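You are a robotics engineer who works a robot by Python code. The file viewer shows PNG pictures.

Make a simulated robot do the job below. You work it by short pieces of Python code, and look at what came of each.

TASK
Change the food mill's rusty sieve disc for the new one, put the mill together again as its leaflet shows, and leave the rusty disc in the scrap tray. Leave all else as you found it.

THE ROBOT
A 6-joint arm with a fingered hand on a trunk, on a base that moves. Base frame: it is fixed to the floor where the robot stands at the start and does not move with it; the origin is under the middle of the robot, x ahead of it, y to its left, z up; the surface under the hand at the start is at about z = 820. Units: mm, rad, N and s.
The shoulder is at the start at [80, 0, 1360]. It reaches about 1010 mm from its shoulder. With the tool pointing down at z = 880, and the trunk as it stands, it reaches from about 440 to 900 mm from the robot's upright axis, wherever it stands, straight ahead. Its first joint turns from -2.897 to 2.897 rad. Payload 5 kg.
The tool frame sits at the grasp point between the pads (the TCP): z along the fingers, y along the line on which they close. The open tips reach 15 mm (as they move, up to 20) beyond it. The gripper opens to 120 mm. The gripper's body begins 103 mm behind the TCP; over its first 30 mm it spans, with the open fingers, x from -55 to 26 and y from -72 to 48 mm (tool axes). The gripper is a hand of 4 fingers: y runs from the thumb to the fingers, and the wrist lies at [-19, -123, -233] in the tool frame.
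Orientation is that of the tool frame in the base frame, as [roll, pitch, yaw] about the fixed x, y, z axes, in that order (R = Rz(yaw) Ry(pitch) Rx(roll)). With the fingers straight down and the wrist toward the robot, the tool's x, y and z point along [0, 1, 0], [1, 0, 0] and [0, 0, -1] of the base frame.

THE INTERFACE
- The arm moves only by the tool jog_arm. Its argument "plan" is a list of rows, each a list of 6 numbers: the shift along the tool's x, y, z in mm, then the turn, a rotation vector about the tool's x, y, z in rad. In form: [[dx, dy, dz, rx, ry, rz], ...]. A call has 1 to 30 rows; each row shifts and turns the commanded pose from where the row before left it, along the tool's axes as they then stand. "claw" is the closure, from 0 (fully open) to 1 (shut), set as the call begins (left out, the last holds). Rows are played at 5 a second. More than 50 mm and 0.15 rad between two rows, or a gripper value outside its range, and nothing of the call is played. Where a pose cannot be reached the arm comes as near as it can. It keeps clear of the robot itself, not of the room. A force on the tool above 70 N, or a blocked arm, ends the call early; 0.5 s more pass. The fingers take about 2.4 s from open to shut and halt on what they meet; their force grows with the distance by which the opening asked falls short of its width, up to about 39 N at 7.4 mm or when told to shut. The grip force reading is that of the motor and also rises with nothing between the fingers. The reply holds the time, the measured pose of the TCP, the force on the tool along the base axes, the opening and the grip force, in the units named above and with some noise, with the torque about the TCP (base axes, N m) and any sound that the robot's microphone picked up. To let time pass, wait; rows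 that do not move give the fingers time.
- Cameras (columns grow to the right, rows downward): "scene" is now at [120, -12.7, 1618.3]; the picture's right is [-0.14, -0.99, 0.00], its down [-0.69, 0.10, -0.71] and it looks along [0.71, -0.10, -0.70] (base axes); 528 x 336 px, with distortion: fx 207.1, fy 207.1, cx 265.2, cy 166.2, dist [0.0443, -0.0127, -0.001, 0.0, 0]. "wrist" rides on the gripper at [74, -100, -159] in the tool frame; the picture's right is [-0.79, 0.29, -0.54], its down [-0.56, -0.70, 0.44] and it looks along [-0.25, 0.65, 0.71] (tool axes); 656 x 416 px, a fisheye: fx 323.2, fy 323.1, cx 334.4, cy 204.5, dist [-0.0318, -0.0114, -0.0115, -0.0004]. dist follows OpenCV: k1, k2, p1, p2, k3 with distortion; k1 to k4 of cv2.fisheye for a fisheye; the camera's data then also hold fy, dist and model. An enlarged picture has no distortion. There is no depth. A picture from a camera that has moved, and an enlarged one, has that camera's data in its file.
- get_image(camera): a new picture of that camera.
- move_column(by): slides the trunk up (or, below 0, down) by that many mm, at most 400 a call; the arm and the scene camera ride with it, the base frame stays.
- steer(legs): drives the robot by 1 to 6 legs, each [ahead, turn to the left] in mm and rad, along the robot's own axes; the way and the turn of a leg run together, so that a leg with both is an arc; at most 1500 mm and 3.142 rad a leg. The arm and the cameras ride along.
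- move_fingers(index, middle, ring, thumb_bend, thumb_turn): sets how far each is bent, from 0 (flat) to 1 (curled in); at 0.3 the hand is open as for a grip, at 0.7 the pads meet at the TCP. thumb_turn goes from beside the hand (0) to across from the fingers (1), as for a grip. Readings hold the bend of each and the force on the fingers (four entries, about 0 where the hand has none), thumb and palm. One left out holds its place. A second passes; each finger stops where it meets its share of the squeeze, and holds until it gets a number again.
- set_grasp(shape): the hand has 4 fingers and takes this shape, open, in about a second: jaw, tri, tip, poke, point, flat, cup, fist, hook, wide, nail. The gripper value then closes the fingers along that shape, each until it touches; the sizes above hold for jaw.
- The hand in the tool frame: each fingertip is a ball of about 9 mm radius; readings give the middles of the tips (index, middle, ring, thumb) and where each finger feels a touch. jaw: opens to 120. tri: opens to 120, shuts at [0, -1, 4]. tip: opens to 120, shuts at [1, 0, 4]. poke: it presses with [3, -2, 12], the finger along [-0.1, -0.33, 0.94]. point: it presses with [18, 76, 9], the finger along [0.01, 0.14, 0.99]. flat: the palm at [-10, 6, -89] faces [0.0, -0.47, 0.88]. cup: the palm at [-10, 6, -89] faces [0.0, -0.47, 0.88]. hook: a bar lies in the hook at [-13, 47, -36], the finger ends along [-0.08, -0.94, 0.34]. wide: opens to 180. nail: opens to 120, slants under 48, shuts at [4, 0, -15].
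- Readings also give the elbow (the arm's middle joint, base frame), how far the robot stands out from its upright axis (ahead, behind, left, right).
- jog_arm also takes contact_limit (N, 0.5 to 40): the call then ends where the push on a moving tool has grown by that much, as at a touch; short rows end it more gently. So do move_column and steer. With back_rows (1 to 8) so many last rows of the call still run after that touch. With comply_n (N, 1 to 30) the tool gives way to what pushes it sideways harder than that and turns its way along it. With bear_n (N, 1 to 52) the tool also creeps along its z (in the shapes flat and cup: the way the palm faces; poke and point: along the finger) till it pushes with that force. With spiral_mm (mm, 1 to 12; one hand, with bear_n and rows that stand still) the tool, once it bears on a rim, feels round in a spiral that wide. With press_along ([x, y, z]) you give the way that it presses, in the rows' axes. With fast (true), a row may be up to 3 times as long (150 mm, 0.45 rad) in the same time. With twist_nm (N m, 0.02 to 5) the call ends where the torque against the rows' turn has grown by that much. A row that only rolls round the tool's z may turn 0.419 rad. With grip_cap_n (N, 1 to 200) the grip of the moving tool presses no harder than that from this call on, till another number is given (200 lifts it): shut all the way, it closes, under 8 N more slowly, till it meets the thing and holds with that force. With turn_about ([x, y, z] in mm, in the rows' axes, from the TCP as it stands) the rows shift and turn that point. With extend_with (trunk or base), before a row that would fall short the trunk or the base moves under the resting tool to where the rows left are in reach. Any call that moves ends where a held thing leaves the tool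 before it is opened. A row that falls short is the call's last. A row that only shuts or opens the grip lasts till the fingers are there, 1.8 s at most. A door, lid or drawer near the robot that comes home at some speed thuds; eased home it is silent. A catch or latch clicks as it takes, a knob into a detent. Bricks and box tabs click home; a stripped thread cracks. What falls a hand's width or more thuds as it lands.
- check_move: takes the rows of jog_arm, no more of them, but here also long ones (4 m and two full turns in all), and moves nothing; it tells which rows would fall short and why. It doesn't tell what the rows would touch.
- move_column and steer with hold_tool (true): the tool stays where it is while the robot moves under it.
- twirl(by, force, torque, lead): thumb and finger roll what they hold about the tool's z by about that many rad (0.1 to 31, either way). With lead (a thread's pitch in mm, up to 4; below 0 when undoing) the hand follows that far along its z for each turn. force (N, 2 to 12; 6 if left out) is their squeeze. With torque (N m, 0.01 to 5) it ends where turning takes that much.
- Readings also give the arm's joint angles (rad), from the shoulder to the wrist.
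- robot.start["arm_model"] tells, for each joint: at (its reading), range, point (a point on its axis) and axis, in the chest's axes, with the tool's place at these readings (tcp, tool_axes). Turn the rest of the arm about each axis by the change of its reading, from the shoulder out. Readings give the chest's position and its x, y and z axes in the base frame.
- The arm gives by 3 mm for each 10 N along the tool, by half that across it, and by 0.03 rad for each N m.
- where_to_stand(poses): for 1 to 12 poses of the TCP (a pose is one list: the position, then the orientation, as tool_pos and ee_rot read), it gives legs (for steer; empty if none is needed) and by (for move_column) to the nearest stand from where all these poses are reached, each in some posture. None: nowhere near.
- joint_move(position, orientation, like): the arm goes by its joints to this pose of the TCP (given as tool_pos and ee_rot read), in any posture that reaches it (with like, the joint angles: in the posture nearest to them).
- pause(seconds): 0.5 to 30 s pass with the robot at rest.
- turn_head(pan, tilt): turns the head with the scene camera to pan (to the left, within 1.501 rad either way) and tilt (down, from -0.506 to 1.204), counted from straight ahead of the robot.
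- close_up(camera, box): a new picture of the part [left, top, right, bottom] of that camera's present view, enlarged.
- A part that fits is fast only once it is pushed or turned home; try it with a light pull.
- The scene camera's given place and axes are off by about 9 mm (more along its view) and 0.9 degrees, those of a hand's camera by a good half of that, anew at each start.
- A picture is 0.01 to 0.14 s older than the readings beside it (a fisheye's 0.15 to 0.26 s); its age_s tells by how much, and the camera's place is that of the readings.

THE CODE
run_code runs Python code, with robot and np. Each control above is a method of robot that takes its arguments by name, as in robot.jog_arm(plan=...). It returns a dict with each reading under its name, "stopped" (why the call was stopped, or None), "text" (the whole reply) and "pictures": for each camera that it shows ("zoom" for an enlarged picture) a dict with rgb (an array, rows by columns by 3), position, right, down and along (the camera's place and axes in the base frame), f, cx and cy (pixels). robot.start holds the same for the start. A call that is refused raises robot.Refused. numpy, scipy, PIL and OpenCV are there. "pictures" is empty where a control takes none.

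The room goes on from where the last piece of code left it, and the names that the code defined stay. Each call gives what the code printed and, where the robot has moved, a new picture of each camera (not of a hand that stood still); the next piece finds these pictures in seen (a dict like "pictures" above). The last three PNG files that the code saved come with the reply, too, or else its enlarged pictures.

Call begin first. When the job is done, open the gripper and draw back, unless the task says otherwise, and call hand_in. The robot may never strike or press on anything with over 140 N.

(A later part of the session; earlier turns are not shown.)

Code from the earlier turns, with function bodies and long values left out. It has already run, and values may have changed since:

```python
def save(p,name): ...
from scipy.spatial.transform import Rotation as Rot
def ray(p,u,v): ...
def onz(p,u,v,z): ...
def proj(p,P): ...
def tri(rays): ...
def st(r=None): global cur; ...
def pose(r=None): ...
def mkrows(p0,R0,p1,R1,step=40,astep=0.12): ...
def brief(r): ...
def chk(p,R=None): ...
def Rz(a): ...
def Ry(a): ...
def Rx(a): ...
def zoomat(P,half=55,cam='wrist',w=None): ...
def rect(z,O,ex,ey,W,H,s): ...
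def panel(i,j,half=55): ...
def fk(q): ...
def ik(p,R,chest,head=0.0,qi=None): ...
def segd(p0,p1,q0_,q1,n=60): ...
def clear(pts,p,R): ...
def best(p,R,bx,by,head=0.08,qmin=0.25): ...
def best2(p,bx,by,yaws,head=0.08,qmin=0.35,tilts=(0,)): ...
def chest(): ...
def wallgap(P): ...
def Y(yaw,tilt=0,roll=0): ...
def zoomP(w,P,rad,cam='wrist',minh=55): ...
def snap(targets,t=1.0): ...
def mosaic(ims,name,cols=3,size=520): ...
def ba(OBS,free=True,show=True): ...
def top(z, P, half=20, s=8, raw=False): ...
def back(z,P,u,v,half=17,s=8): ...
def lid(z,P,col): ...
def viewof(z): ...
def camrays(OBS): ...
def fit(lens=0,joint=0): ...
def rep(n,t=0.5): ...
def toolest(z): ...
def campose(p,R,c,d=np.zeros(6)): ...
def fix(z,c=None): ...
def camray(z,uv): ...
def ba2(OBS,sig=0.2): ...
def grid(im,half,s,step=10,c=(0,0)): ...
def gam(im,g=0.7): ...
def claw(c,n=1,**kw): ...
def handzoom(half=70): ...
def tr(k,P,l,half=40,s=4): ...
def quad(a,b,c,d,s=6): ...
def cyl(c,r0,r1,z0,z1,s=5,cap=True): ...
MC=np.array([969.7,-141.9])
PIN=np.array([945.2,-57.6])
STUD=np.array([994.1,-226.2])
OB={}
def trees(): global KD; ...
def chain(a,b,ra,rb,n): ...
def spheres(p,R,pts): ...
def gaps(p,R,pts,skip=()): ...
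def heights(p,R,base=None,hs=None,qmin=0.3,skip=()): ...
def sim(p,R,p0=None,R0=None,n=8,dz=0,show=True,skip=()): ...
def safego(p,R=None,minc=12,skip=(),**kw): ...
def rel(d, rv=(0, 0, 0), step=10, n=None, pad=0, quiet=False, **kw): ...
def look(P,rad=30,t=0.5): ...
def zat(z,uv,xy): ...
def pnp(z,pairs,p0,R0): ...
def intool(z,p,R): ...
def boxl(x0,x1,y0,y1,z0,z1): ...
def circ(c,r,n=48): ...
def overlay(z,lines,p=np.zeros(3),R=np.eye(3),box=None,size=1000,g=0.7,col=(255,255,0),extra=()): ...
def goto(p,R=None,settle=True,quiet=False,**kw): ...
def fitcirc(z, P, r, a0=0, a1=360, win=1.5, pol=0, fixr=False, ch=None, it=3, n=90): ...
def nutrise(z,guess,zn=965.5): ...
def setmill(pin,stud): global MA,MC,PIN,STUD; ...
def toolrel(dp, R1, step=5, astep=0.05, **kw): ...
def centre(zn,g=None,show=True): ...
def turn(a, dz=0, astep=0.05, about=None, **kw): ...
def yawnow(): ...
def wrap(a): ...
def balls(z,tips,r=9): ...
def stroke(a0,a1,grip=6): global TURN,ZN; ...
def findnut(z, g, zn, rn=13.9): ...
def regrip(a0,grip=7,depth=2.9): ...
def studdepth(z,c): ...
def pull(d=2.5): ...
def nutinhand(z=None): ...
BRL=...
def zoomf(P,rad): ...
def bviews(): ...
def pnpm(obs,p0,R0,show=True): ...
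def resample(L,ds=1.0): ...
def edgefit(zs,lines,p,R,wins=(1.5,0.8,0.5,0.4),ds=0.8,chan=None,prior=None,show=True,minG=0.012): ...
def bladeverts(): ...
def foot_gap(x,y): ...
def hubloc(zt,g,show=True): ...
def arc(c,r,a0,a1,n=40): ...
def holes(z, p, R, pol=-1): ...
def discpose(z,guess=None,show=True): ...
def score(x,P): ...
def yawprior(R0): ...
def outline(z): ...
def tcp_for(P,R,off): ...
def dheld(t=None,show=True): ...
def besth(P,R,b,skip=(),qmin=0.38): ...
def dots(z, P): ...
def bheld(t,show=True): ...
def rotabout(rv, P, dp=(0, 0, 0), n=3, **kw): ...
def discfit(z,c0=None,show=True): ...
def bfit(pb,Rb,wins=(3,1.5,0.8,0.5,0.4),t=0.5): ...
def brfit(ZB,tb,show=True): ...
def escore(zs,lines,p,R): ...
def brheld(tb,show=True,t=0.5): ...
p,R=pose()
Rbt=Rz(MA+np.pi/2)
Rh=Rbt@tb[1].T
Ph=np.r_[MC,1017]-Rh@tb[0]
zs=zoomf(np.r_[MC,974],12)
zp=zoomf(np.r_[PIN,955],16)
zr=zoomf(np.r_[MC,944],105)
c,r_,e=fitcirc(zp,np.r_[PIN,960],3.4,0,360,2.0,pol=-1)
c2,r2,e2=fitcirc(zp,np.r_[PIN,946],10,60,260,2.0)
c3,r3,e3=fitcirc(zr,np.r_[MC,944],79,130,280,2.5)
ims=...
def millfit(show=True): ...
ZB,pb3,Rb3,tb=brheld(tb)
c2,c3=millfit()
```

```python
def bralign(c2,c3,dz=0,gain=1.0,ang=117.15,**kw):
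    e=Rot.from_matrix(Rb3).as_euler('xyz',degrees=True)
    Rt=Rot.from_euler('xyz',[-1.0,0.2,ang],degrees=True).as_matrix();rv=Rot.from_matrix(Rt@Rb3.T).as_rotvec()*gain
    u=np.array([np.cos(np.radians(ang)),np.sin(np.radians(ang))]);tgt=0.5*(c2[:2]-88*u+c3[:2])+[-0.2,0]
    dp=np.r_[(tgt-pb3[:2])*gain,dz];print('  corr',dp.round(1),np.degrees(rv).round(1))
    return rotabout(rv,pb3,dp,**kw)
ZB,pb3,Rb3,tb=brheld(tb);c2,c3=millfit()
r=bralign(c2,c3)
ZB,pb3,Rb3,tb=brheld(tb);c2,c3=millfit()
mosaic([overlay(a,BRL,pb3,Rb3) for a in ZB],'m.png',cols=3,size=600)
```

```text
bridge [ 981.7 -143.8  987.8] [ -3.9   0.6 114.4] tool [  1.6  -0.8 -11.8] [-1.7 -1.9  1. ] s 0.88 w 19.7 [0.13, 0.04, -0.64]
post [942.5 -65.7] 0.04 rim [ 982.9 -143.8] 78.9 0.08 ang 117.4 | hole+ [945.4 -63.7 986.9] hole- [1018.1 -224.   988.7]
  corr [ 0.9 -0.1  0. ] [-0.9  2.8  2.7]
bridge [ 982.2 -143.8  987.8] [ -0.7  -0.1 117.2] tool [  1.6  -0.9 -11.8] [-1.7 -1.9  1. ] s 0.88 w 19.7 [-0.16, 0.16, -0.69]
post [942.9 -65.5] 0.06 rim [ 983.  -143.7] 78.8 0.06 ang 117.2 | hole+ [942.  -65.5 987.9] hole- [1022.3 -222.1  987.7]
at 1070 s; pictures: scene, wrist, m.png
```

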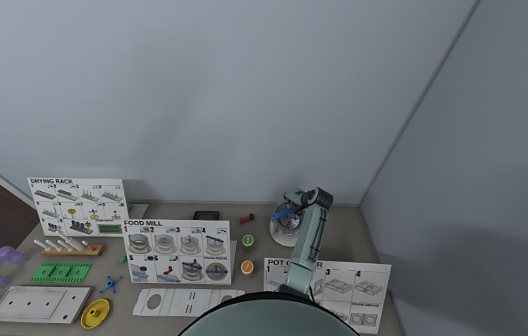

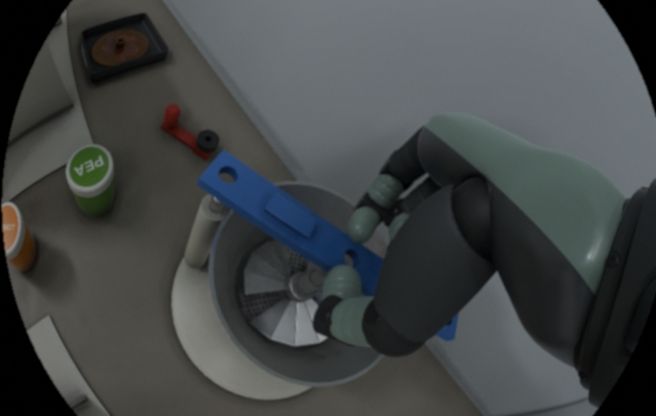

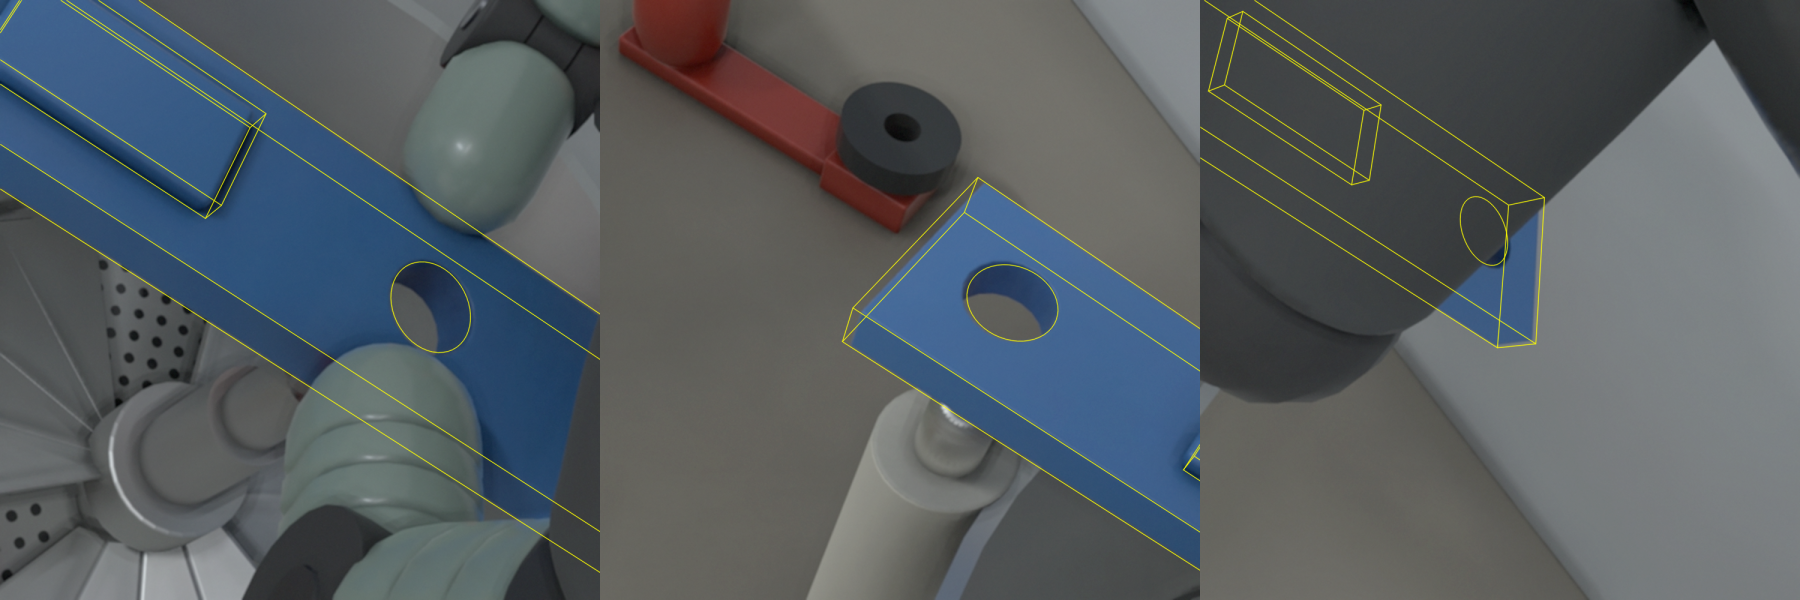

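```python
r=rel([0.4,0,-9],step=2,contact_limit=1.5)
ZB,pb3,Rb3,tb=brheld(tb);c2,c3=millfit()
mosaic([overlay(a,BRL,pb3,Rb3) for a in ZB],'m.png',cols=3,size=600)
```

```text
t 1071.2 pos [984.6, -145.6, 966.8] rot [-3.124, -0.036, 2.062] F [-0.3, -0.2, -1.0] w 19.6 ff 8.5 stop None
bridge [ 984.  -144.5  979.1] [  0.3   0.2 118.6] tool [  1.2  -0.7 -11.8] [-0.5 -2.2 -0.4] s 0.867 w 19.6 [0.18, 0.41, -0.31]
post [943.4 -66.7] 0.18 rim [ 983.6 -144.7] 78.8 0.06 ang 117.3 | hole+ [941.9 -67.3 978.7] hole- [1026.1 -221.8  979.5]
at 1072 s; pictures: scene, wrist, m.png
```

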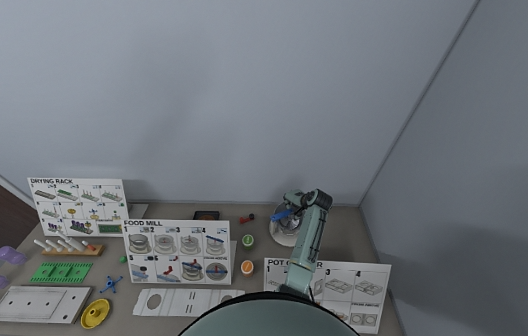

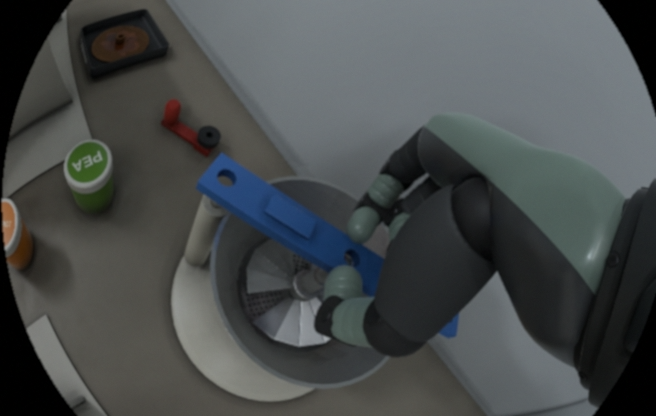

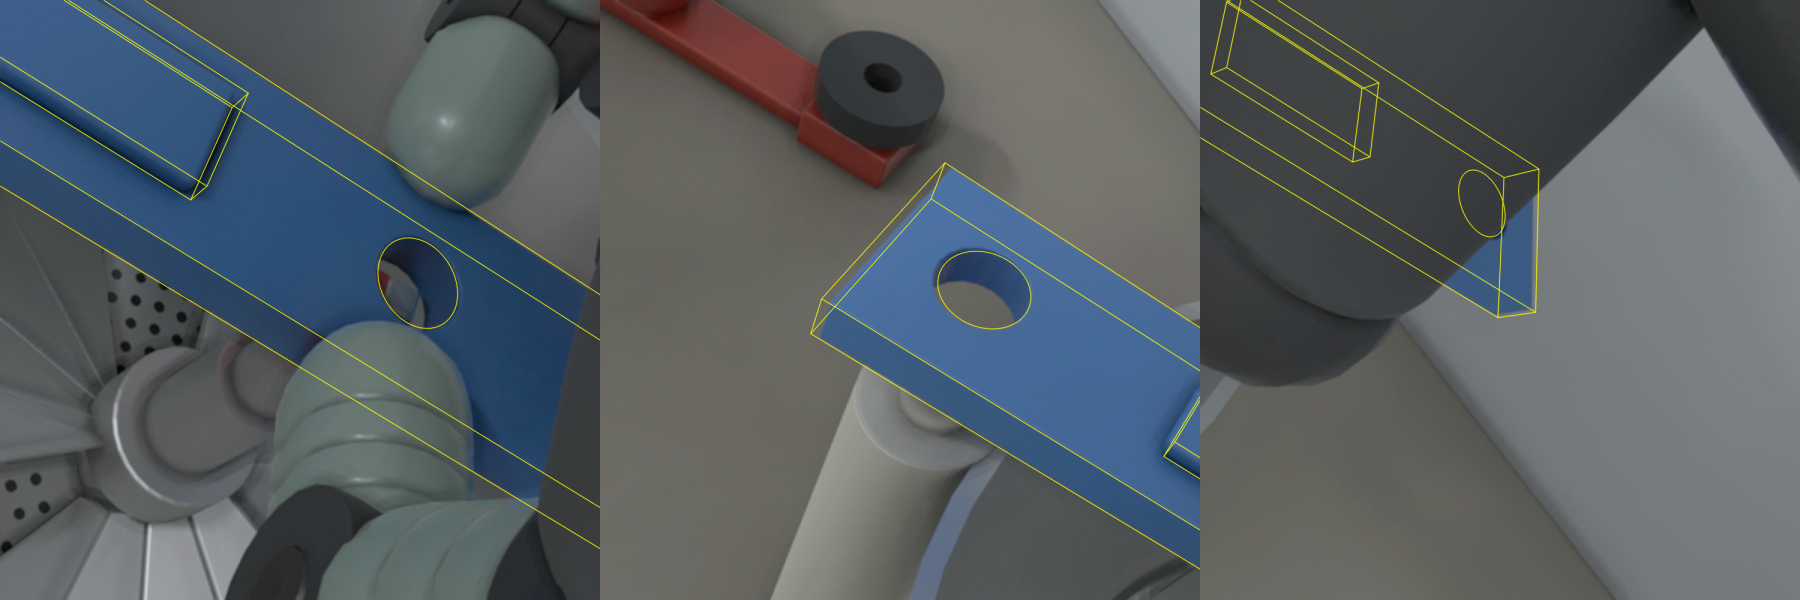

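```python
r=bralign(c2,c3)
ZB,pb3,Rb3,tb=brheld(tb);c2,c3=millfit()
yaw=Rot.from_matrix(Rb3).as_euler('xyz',degrees=True)[2]
if abs(yaw-117.15)<0.6:
    r=rel([0,0,-8],step=2,contact_limit=1.5)
    ZB,pb3,Rb3,tb=brheld(tb);c2,c3=millfit()
mosaic([overlay(a,BRL,pb3,Rb3) for a in ZB],'m.png',cols=3,size=600)
```

```text
corr [-0.6 -0.3  0. ] [ 0.7 -1.1 -1.4]
bridge [ 983.4 -144.7  979.8] [ -0.7   0.2 117. ] tool [  1.2  -0.6 -11.7] [-0.6 -2.3 -0.4] s 0.866 w 19.6 [-0.18, 0.15, -0.35]
post [943.1 -66.6] 0.08 rim [ 983.6 -144.6] 79.1 0.07 ang 117.5 | hole+ [943.4 -66.3 979.5] hole- [1023.4 -223.1  980.2]
t 1074.0 pos [985.5, -145.7, 959.9] rot [3.139, -0.037, 2.036] F [-0.6, 0.4, 0.0] w 19.6 ff 8.7 stop None
bridge [ 984.4 -145.1  972. ] [ -0.8   0.3 117. ] tool [  1.2  -0.7 -11.8] [-0.7 -2.4 -0.3] s 0.869 w 19.6 [0.01, 0.09, -0.8]
post [944.4 -66.8] 0.16 rim [ 984.7 -144.7] 79.3 0.06 ang 117.4 | hole+ [944.4 -66.7 971.5] hole- [1024.3 -223.5  972.5]
at 1075 s; pictures: scene, wrist, m.png
```

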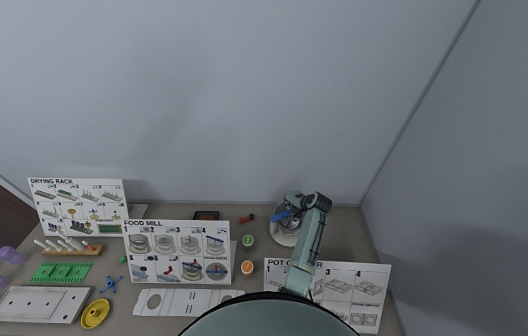

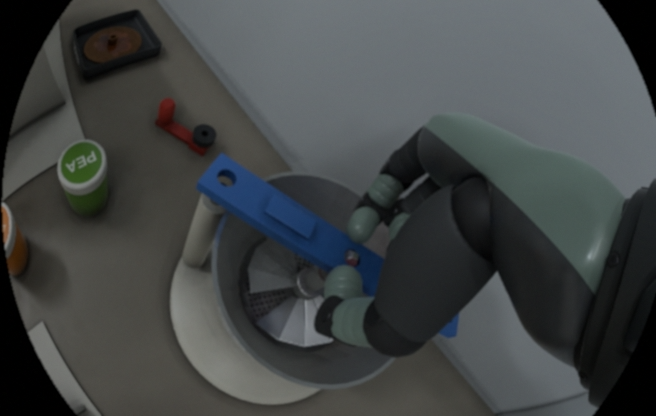

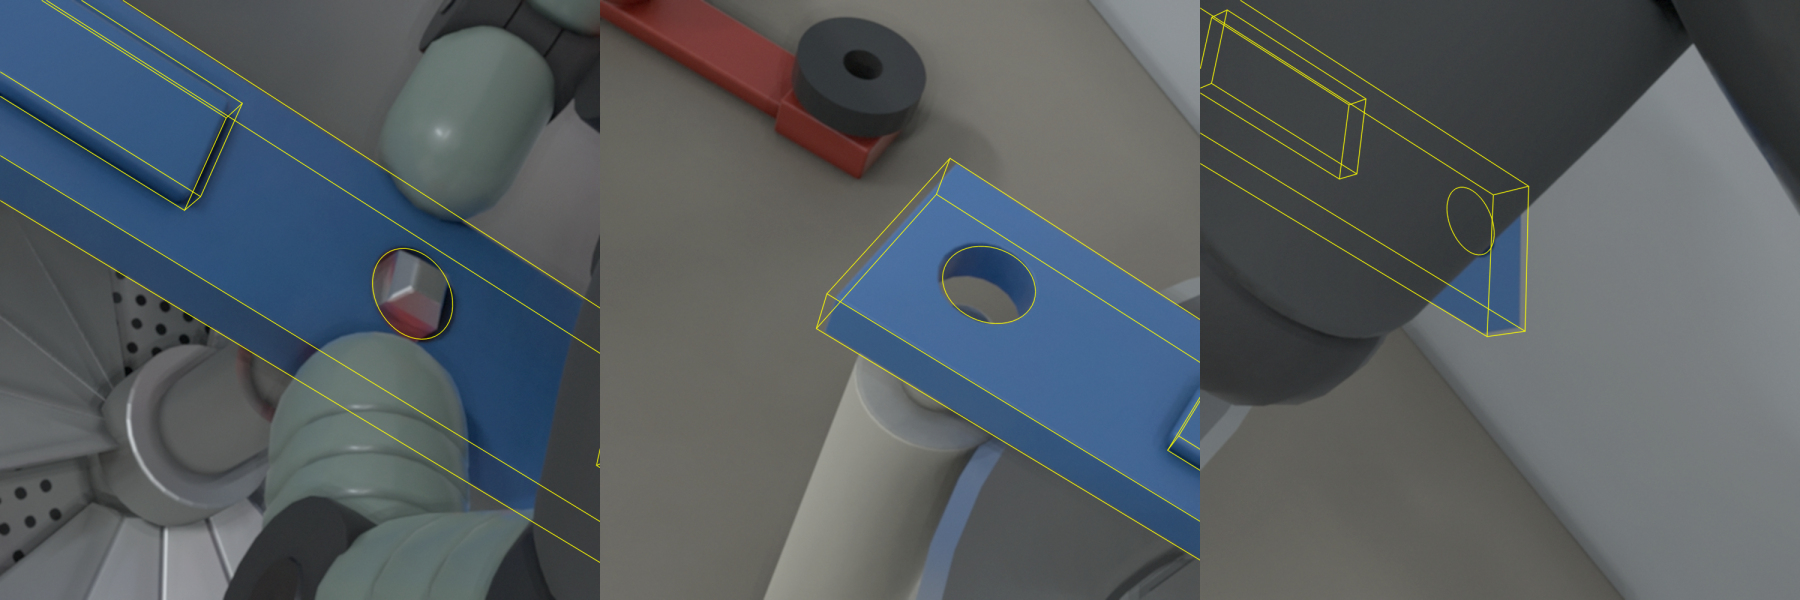

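```python
r=rel([0,0,-9],step=1.5,contact_limit=1.5)
ZB,pb3,Rb3,tb=brheld(tb);c2,c3=millfit()
mosaic([overlay(a,BRL,pb3,Rb3) for a in ZB],'m.png',cols=3,size=600)
```

```text
t 1076.0 pos [983.9, -144.6, 955.8] rot [3.139, -0.037, 2.036] F [0.0, 0.2, 0.0] w 19.7 ff 9.1 stop stopped in row 5: the force on the tool changed by as much as was asked; the commanded pose now lies on the row's line, as far along as the tool got
bridge [ 983.6 -144.7  967.9] [ -0.8  -1.  117.4] tool [  1.2  -0.4 -11.7] [-0.6 -1.  -0.7] s 0.833 w 19.7 [-0.29, -0.17, 0.34]
post [942.7 -66.3] 0.17 rim [ 982.8 -143.9] 79.0 0.09 ang 117.3 | hole+ [943.1 -66.5 969.5] hole- [1024.  -222.8  966.3]
at 1077 s; pictures: scene, wrist, m.png
```

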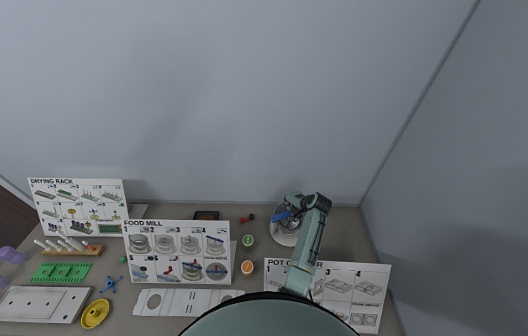

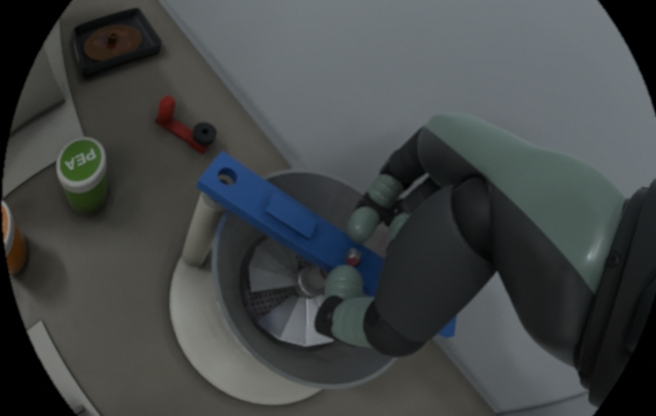

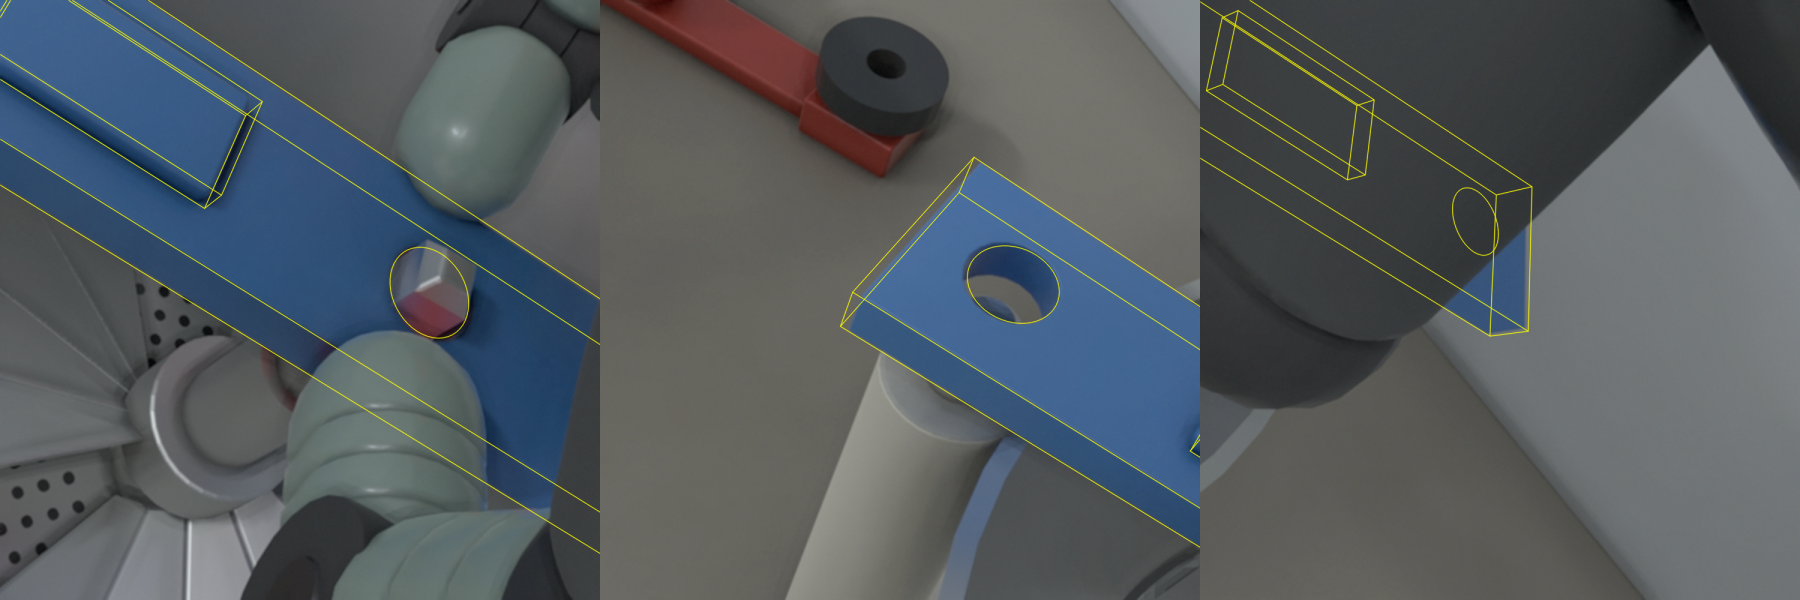

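```python
zs=zoomf(pb3+[0,0,3],12);zp=zoomf(pb3+Rb3@[88,0,-4],12)
def sq(c,a,ang):
    return np.array([np.r_[c[:2]+a*np.sqrt(2)*np.array([np.cos(ang+np.pi/4+k*np.pi/2),np.sin(ang+np.pi/4+k*np.pi/2)]),c[2]] for k in range(5)])
sa=np.radians(30)
ex=[sq(np.r_[pb3[:2],976.3],1.7,sa),sq(np.r_[pb3[:2],973.5],3.5,sa)]
h=pb3+Rb3@[88,0,-8]
ims=[overlay(zs,BRL,pb3,Rb3,extra=ex),overlay(zp,BRL+[circ([88,0,-8],5.7)],pb3,Rb3,extra=[circ(np.r_[h[:2],960],3.65)]),grid(gam(top(zs,np.r_[pb3[:2],976.3],10,30)),10,30,2),grid(gam(top(zp,np.r_[h[:2],960],10,30)),10,30,2)]
mosaic(ims,'m.png',cols=2,size=600)
```

```text
at 1077 s; pictures: m.png
```

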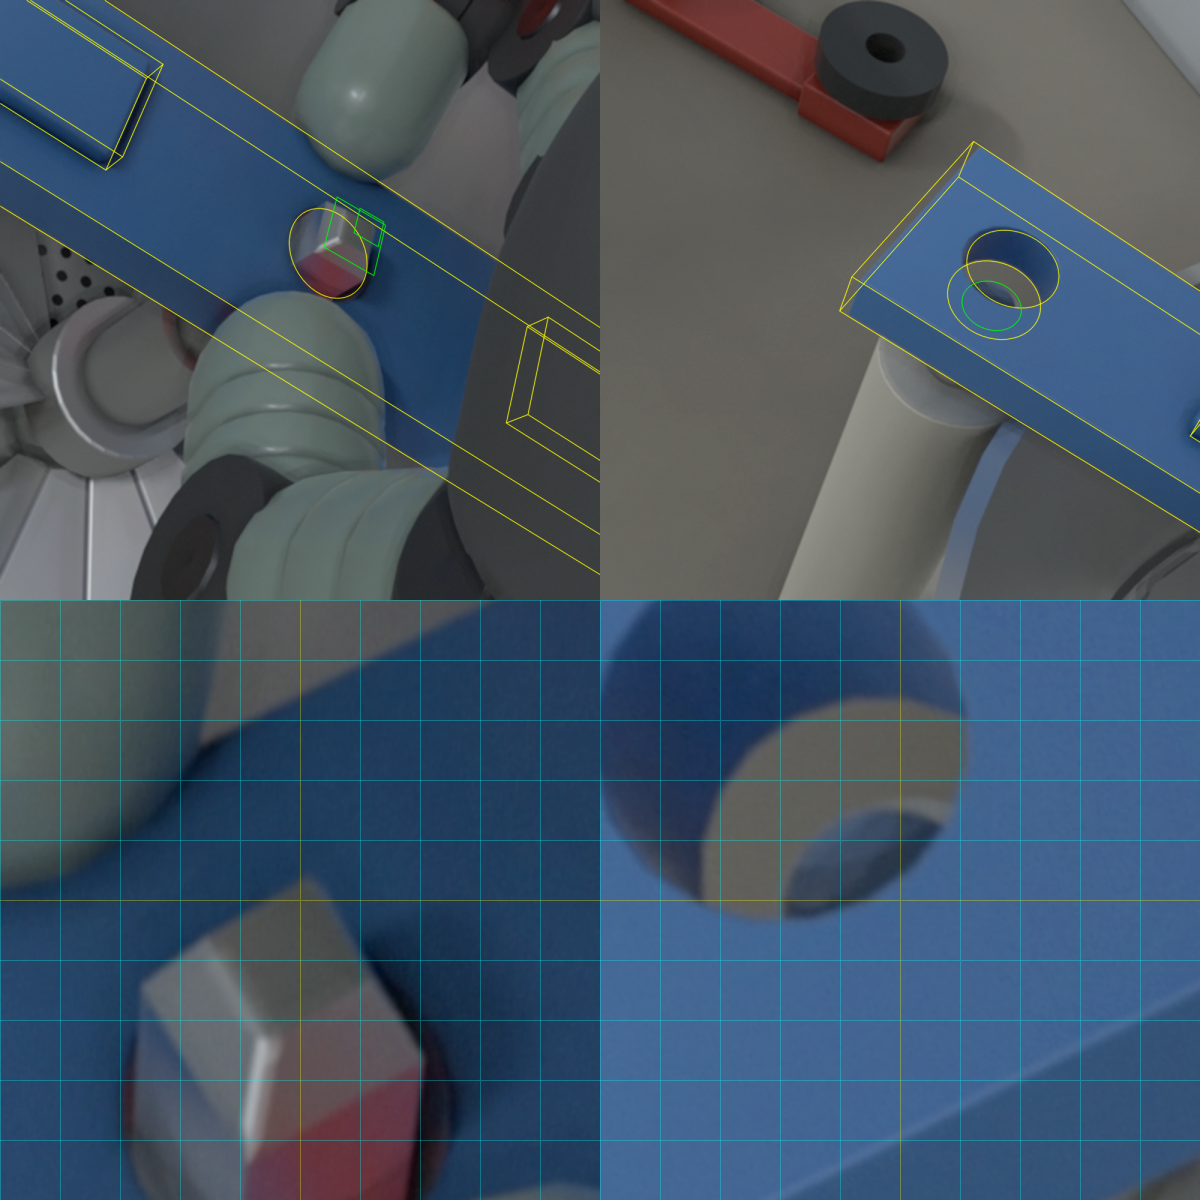

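```python
r=rel([0,0,1.5],n=1,pad=1)
r=rel([-1.0,0.15,0],n=1,pad=1)
r=rel([0,0,-7],step=1.0,contact_limit=1.5)
ZB,pb3,Rb3,tb=brheld(tb);c2,c3=millfit()
mosaic([overlay(a,BRL,pb3,Rb3) for a in ZB],'m.png',cols=3,size=600)
```

```text
t 1077.0 pos [983.8, -144.7, 956.3] rot [3.14, -0.037, 2.036] F [-0.5, 0.2, -0.7] w 19.5 ff 9.1 stop None
t 1077.5 pos [983.1, -145.1, 957.7] rot [3.139, -0.037, 2.035] F [-1.0, 0.8, 0.4] w 19.6 ff 9.4 stop None
t 1078.5 pos [982.5, -144.4, 957.6] rot [3.139, -0.037, 2.036] F [0.2, -0.6, -0.1] w 19.5 ff 8.9 stop stopped in row 2: the force on the tool changed by as much as was asked; the commanded pose now lies on the row's line, as far along as the tool got
bridge [ 982.4 -145.6  967.5] [ -4.8  -0.5 117.4] tool [  0.7  -0.9 -10.6] [-4.6 -1.7 -0.7] s 0.825 w 19.5 [0.17, -0.32, 0.85]
post [942.7 -66.7] 0.06 rim [ 982.6 -144.7] 78.7 0.08 ang 117.1 | hole+ [942.  -67.5 968.2] hole- [1022.9 -223.7  966.8]
at 1079 s; pictures: scene, wrist, m.png
```

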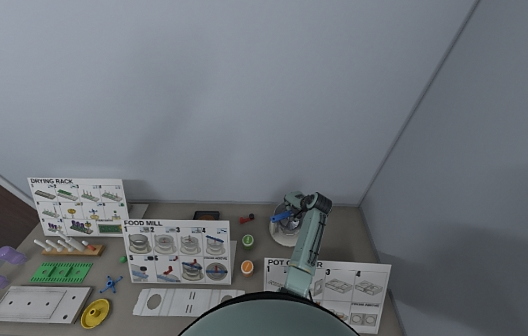

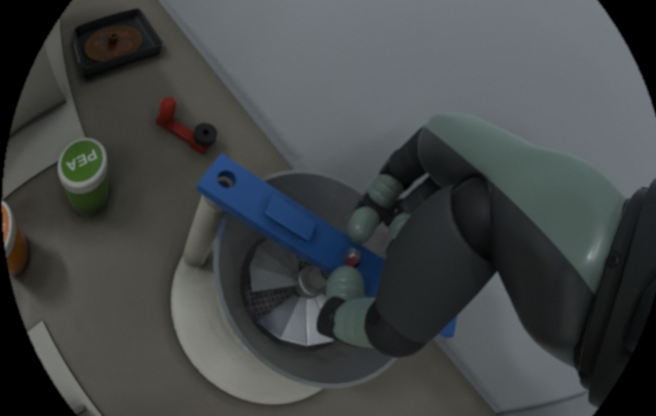

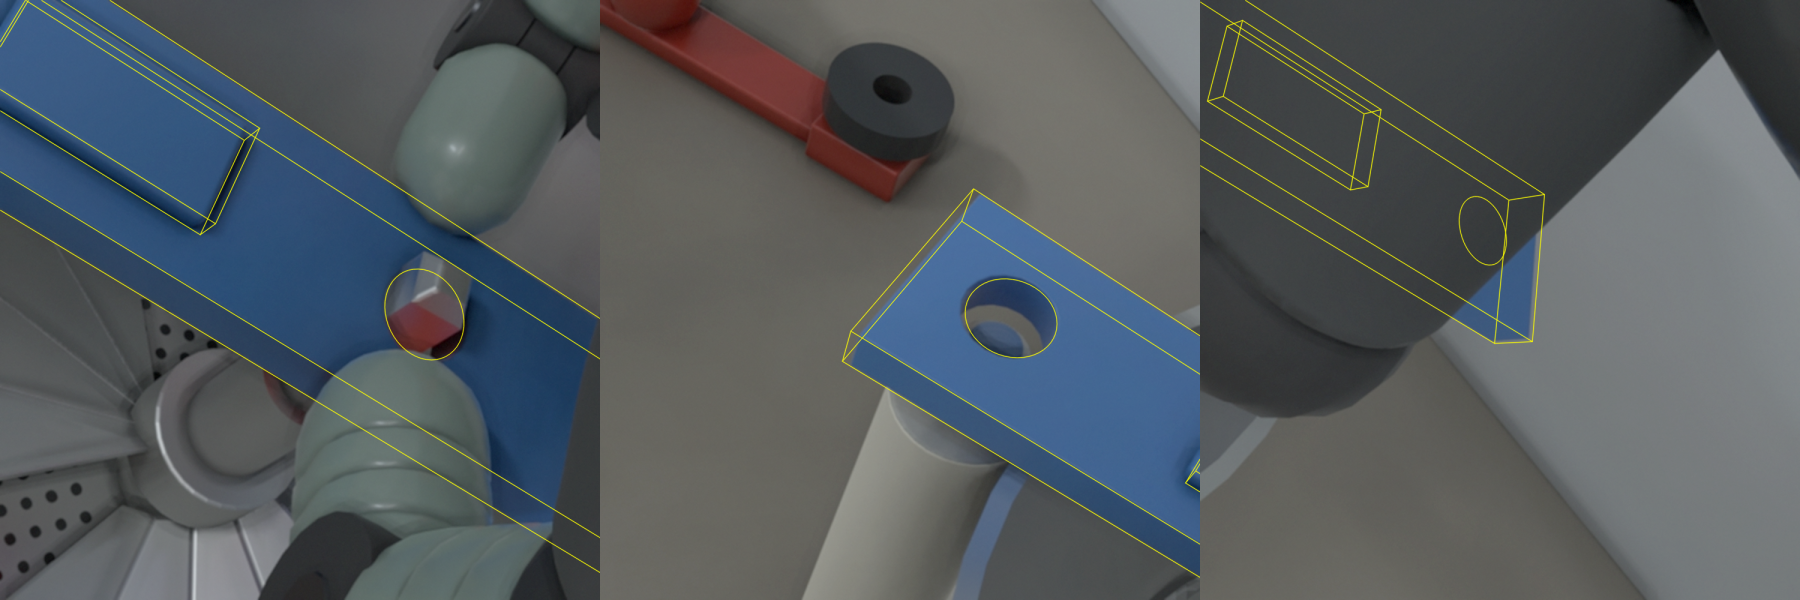

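```python
def holeview():
    zs=zoomf(pb3+[0,0,3],12);zp=zoomf(pb3+Rb3@[88,0,-4],12)
    ex=[sq(np.r_[pb3[:2],976.3],1.7,sa),sq(np.r_[pb3[:2],973.5],3.5,sa)]
    h=pb3+Rb3@[88,0,-8]
    ims=[gam(zs['rgb'])[180:480,200:500],gam(zp['rgb'])[180:480,200:500],grid(gam(top(zs,np.r_[pb3[:2],pb3[2]],12,25)),12,25,2),grid(gam(top(zp,np.r_[h[:2],960],10,30)),10,30,2)]
    mosaic(ims,'m.png',cols=2,size=600)
ZB,pb3,Rb3,tb=brheld(tb);c2,c3=millfit();print(cur['finger forces'],cur.get('touch'),cur['fingertips'])
holeview()
```

```text
bridge [ 982.5 -145.6  967.5] [ -4.8  -0.4 117.4] tool [  0.7  -0.9 -10.6] [-4.6 -1.8 -0.7] s 0.825 w 19.5 [0.03, 0.11, 0.51]
post [942.8 -66.7] 0.05 rim [ 982.6 -144.7] 78.6 0.09 ang 117.0 | hole+ [942.  -67.5 968. ] hole- [1023.  -223.7  967. ]
[8.5, 0.0, 0.1, 0.1, 9.0, 0.0] [[0.0, 11.5, -9.0], None, None, [-0.2, -13.5, -8.0]] [[4.0, 18.5, -14.1], [-12.2, -3.5, -70.4], [-34.0, -4.9, -78.3], [2.1, -20.7, -16.8]]
at 1080 s; pictures: scene, wrist, m.png
```

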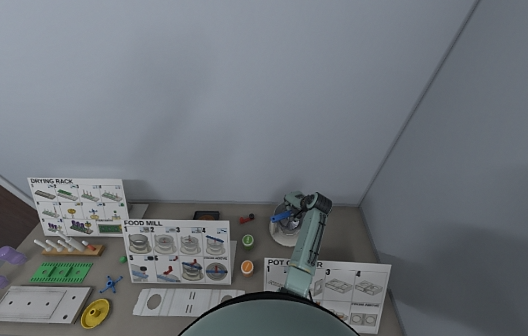

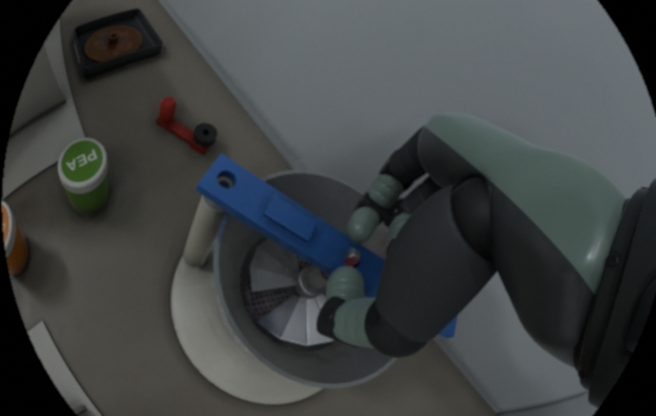

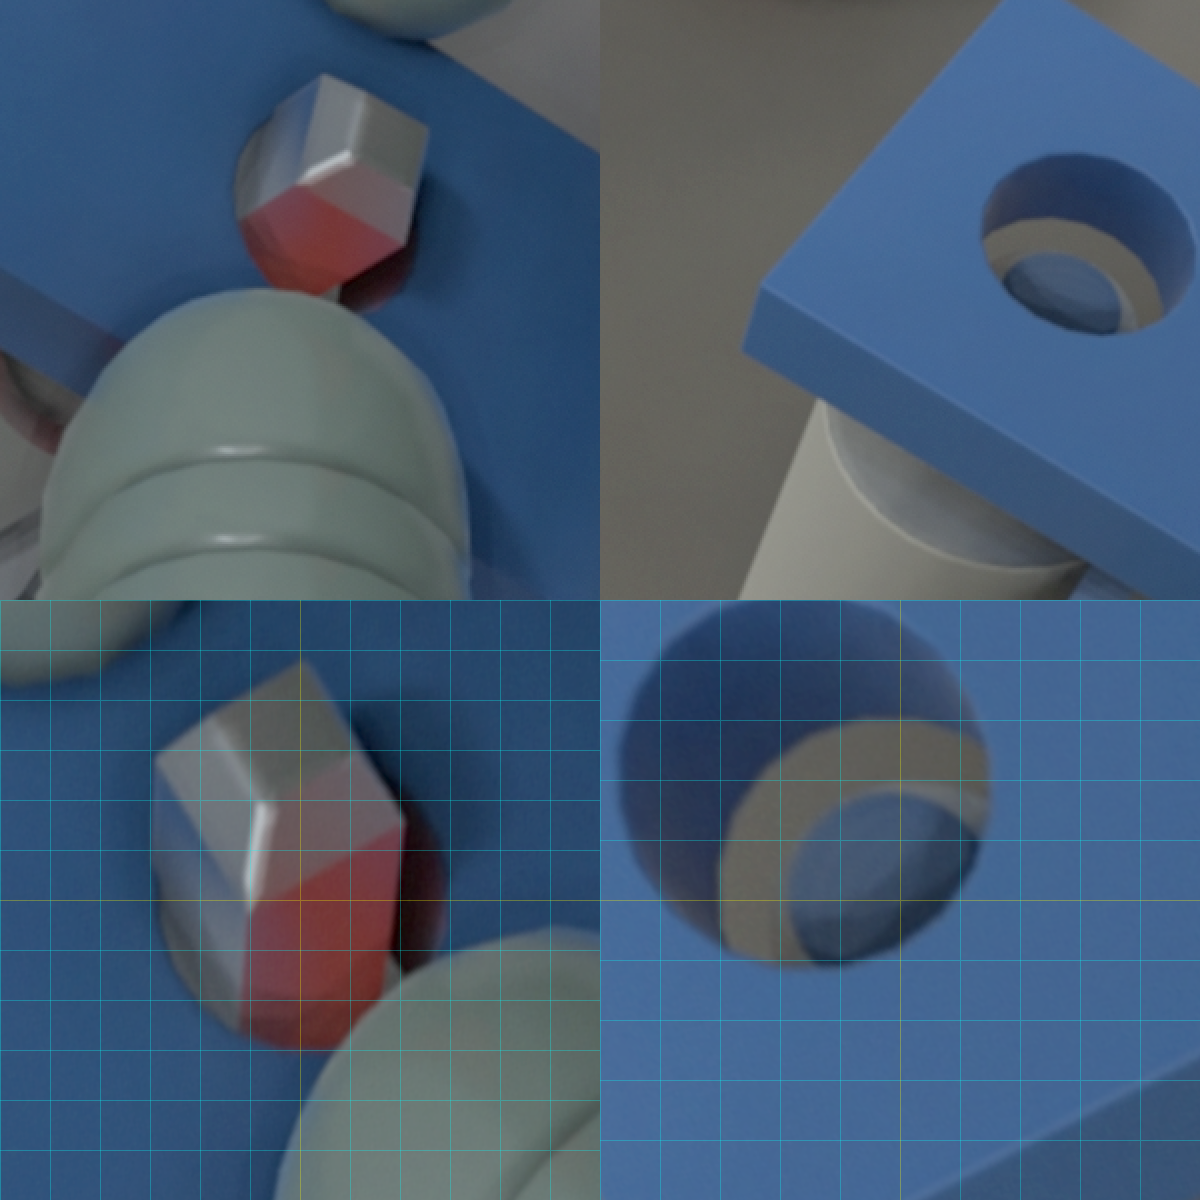

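```python
Rt=Rot.from_euler('xyz',[-1.3,0.0,117.3],degrees=True).as_matrix();rv=Rot.from_matrix(Rt@Rb3.T).as_rotvec()
r=rel([0,0,1.2],n=1,pad=1,quiet=True)
r=rotabout(rv,pb3+[0,0,-6],[0,0.9,0.3])
ZB,pb3,Rb3,tb=brheld(tb);c2,c3=millfit();print(cur['finger forces'],cur.get('touch'),cur['fingertips'])
holeview()
```

```text
bridge [ 982.6 -143.7  969.3] [ -0.7   3.5 116.9] tool [  1.   -0.6 -10.3] [-3.8 -4.8 -0. ] s 0.856 w 18.8 [0.28, 0.06, -0.53]
post [942.9 -66.2] 0.06 rim [ 983.  -144.5] 79.1 0.06 ang 117.1 | hole+ [942.9 -65.3 963.9] hole- [1022.3 -222.   974.7]
[7.1, 0.0, 0.0, 0.0, 7.4, 0.1] [[1.7, 12.3, -8.5], None, None, [-1.7, -13.4, -8.0]] [[3.7, 17.6, -13.8], [-12.2, -3.5, -70.4], [-34.0, -4.9, -78.3], [2.1, -20.7, -16.8]]
at 1082 s; pictures: scene, wrist, m.png
```

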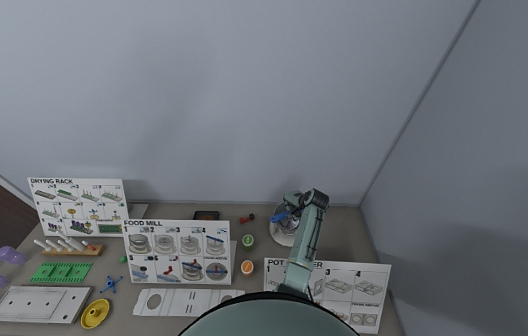

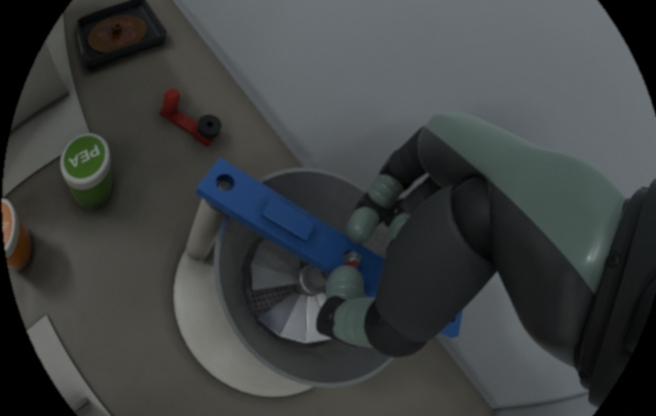

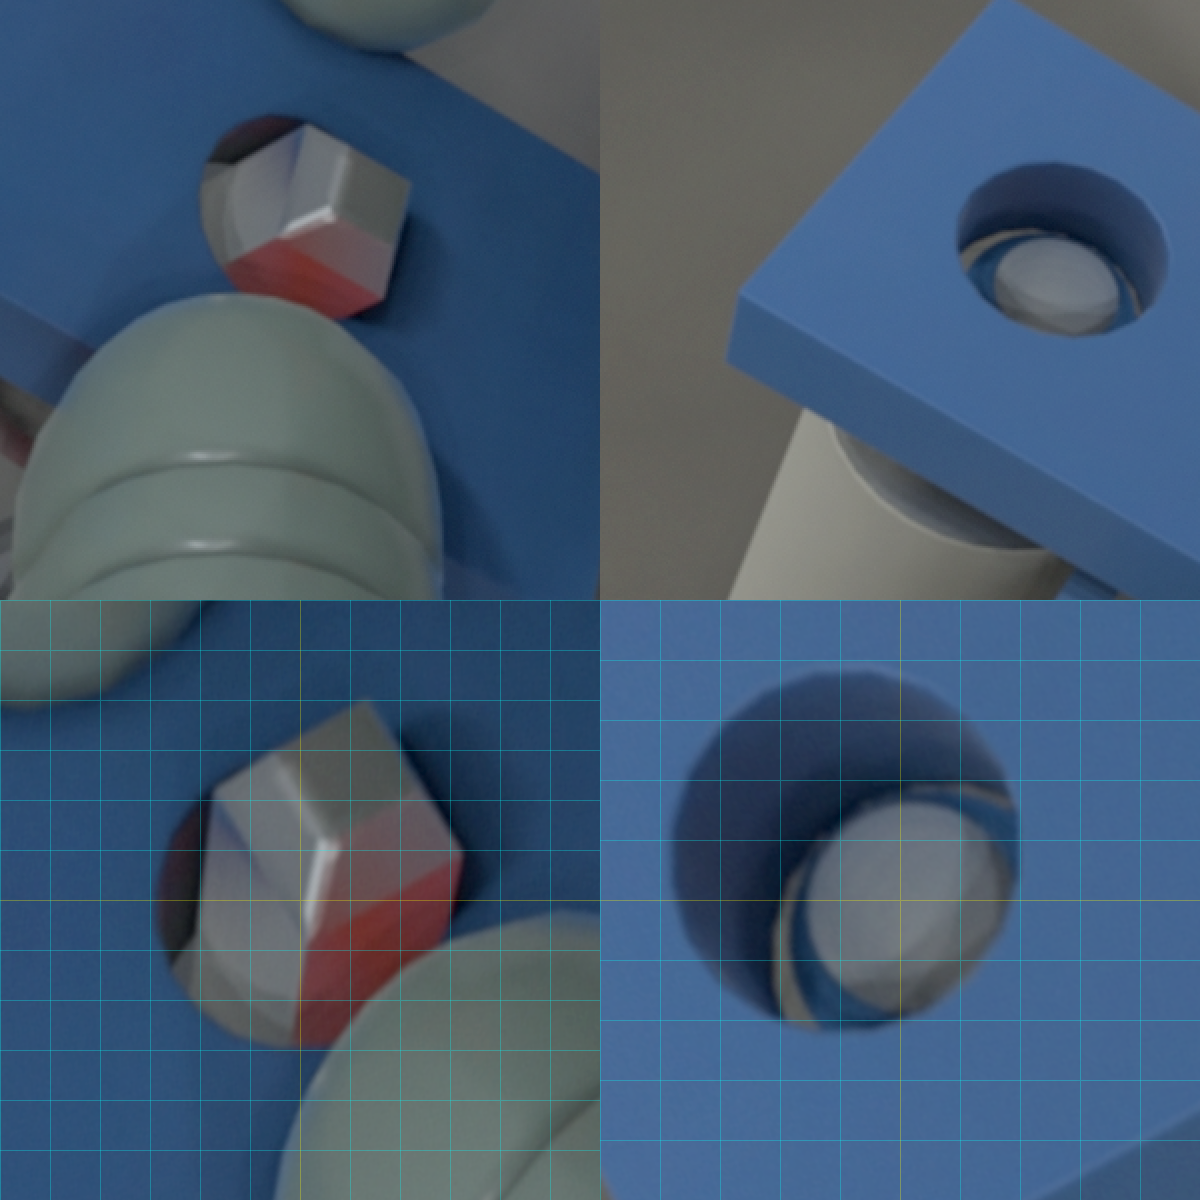

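```python
r=rel([0.1,-0.95,0],n=1,pad=1)
ZB,pb3,Rb3,tb=brheld(tb);c2,c3=millfit();print(cur['finger forces'],cur.get('touch'),cur['fingertips'])
holeview()
```

```text
t 1082.2 pos [984.2, -145.2, 960.0] rot [-3.087, -0.022, 2.035] F [-0.9, 0.3, -0.9] w 18.8 ff 8.6 stop None
bridge [ 983.4 -144.7  969.5] [ -0.5   3.4 116.9] tool [  1.1  -0.6 -10.2] [-3.6 -4.7 -0. ] s 0.866 w 18.8 [-0.27, -0.06, -0.48]
post [943.2 -66.3] 0.07 rim [ 983.1 -144.5] 78.8 0.08 ang 117.0 | hole+ [943.7 -66.3 964.3] hole- [1023.1 -223.   974.7]
[7.0, 0.1, 0.0, 0.0, 7.3, 0.0] [[1.7, 11.9, -8.9], None, None, [-2.3, -13.6, -8.3]] [[3.7, 17.6, -13.8], [-12.2, -3.5, -70.4], [-34.0, -4.9, -78.3], [2.1, -20.7, -16.8]]
at 1083 s; pictures: scene, wrist, m.png
```

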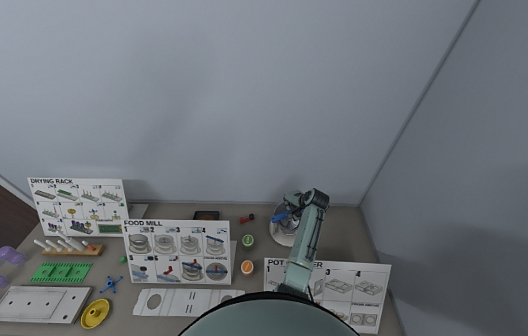

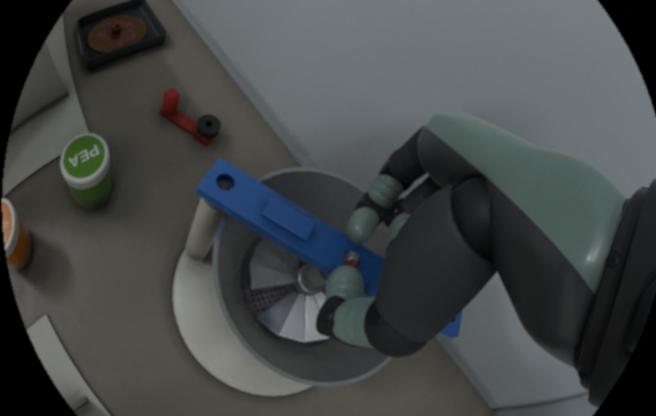

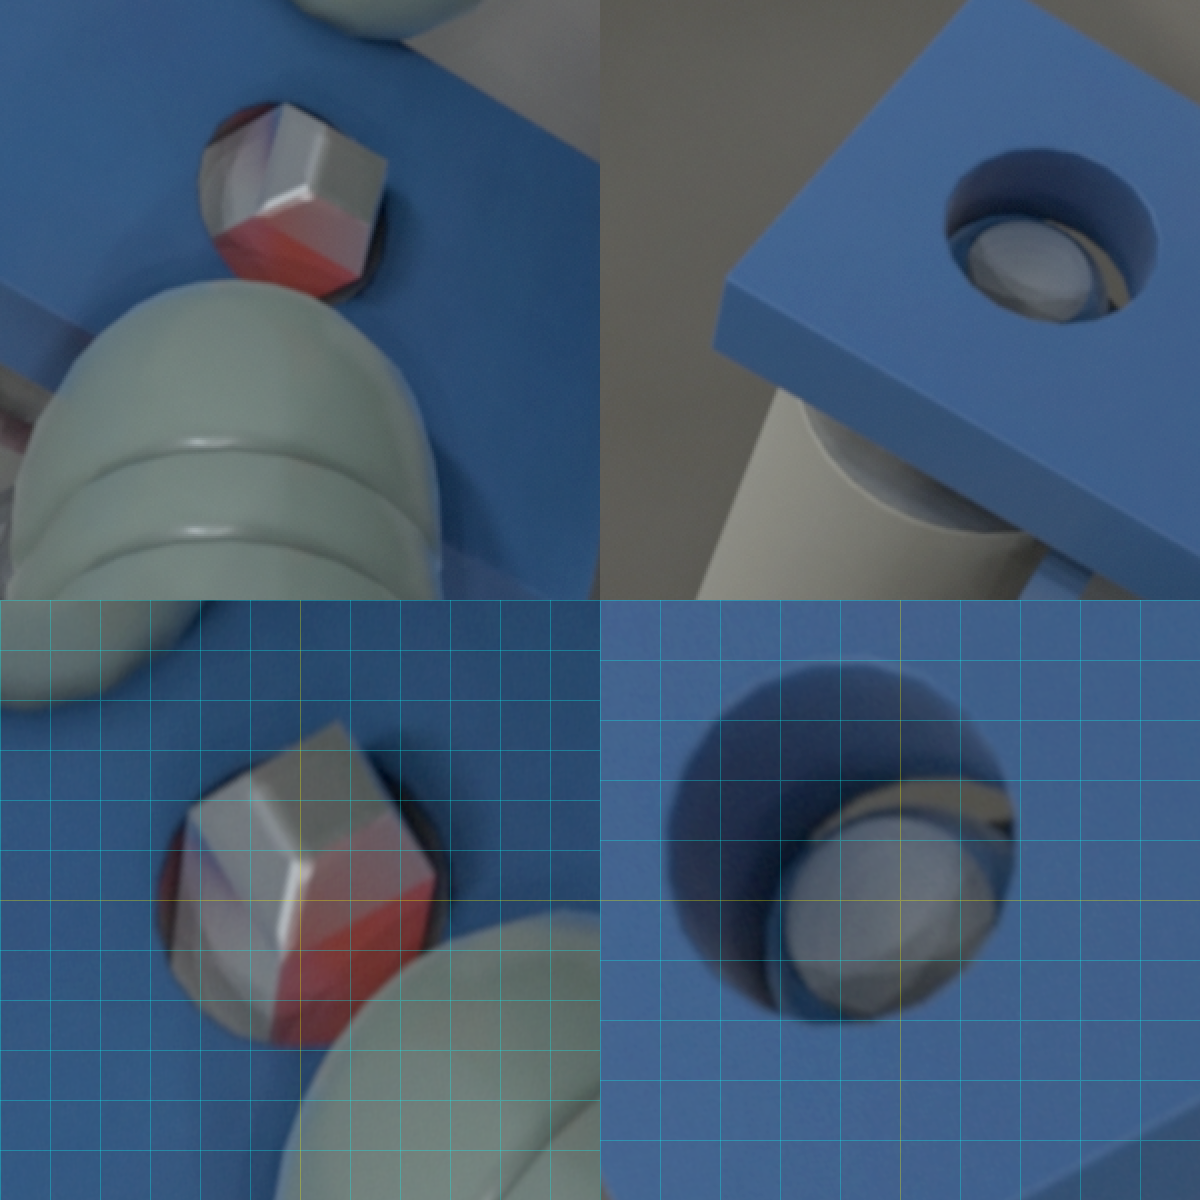

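```python
r=rel([-0.6,0.0,0],n=1,pad=1)
r=rel([0,0,-7],step=0.7,contact_limit=2.0)
ZB,pb3,Rb3,tb=brheld(tb);c2,c3=millfit();print(cur['finger forces'],cur.get('touch'),cur['fingertips'])
holeview()
```

```text
t 1083.2 pos [983.2, -144.8, 958.6] rot [-3.087, -0.022, 2.033] F [0.1, -0.1, -1.2] w 18.8 ff 8.7 stop None
t 1085.7 pos [983.2, -144.8, 953.1] rot [-3.087, -0.022, 2.033] F [0.7, 0.9, -0.2] w 18.8 ff 9.3 stop None
bridge [ 982.2 -144.8  962.7] [ -0.4   3.2 116.1] tool [  1.2  -0.4 -10.1] [-3.6 -4.4  0.7] s 0.857 w 18.8 [0.29, 0.21, -0.53]
post [943.3 -67.1] 0.37 rim [ 983.4 -144.2] 79.1 0.08 ang 117.5 | hole+ [943.5 -65.9 957.7] hole- [1020.8 -223.7  967.6]
[7.5, 0.0, 0.0, 0.0, 7.5, 0.1] [[1.3, 11.4, -8.6], None, None, [-1.3, -14.0, -7.3]] [[3.7, 17.6, -13.8], [-12.2, -3.5, -70.4], [-34.0, -4.9, -78.3], [3.4, -21.1, -15.9]]
at 1086 s; pictures: scene, wrist, m.png
```

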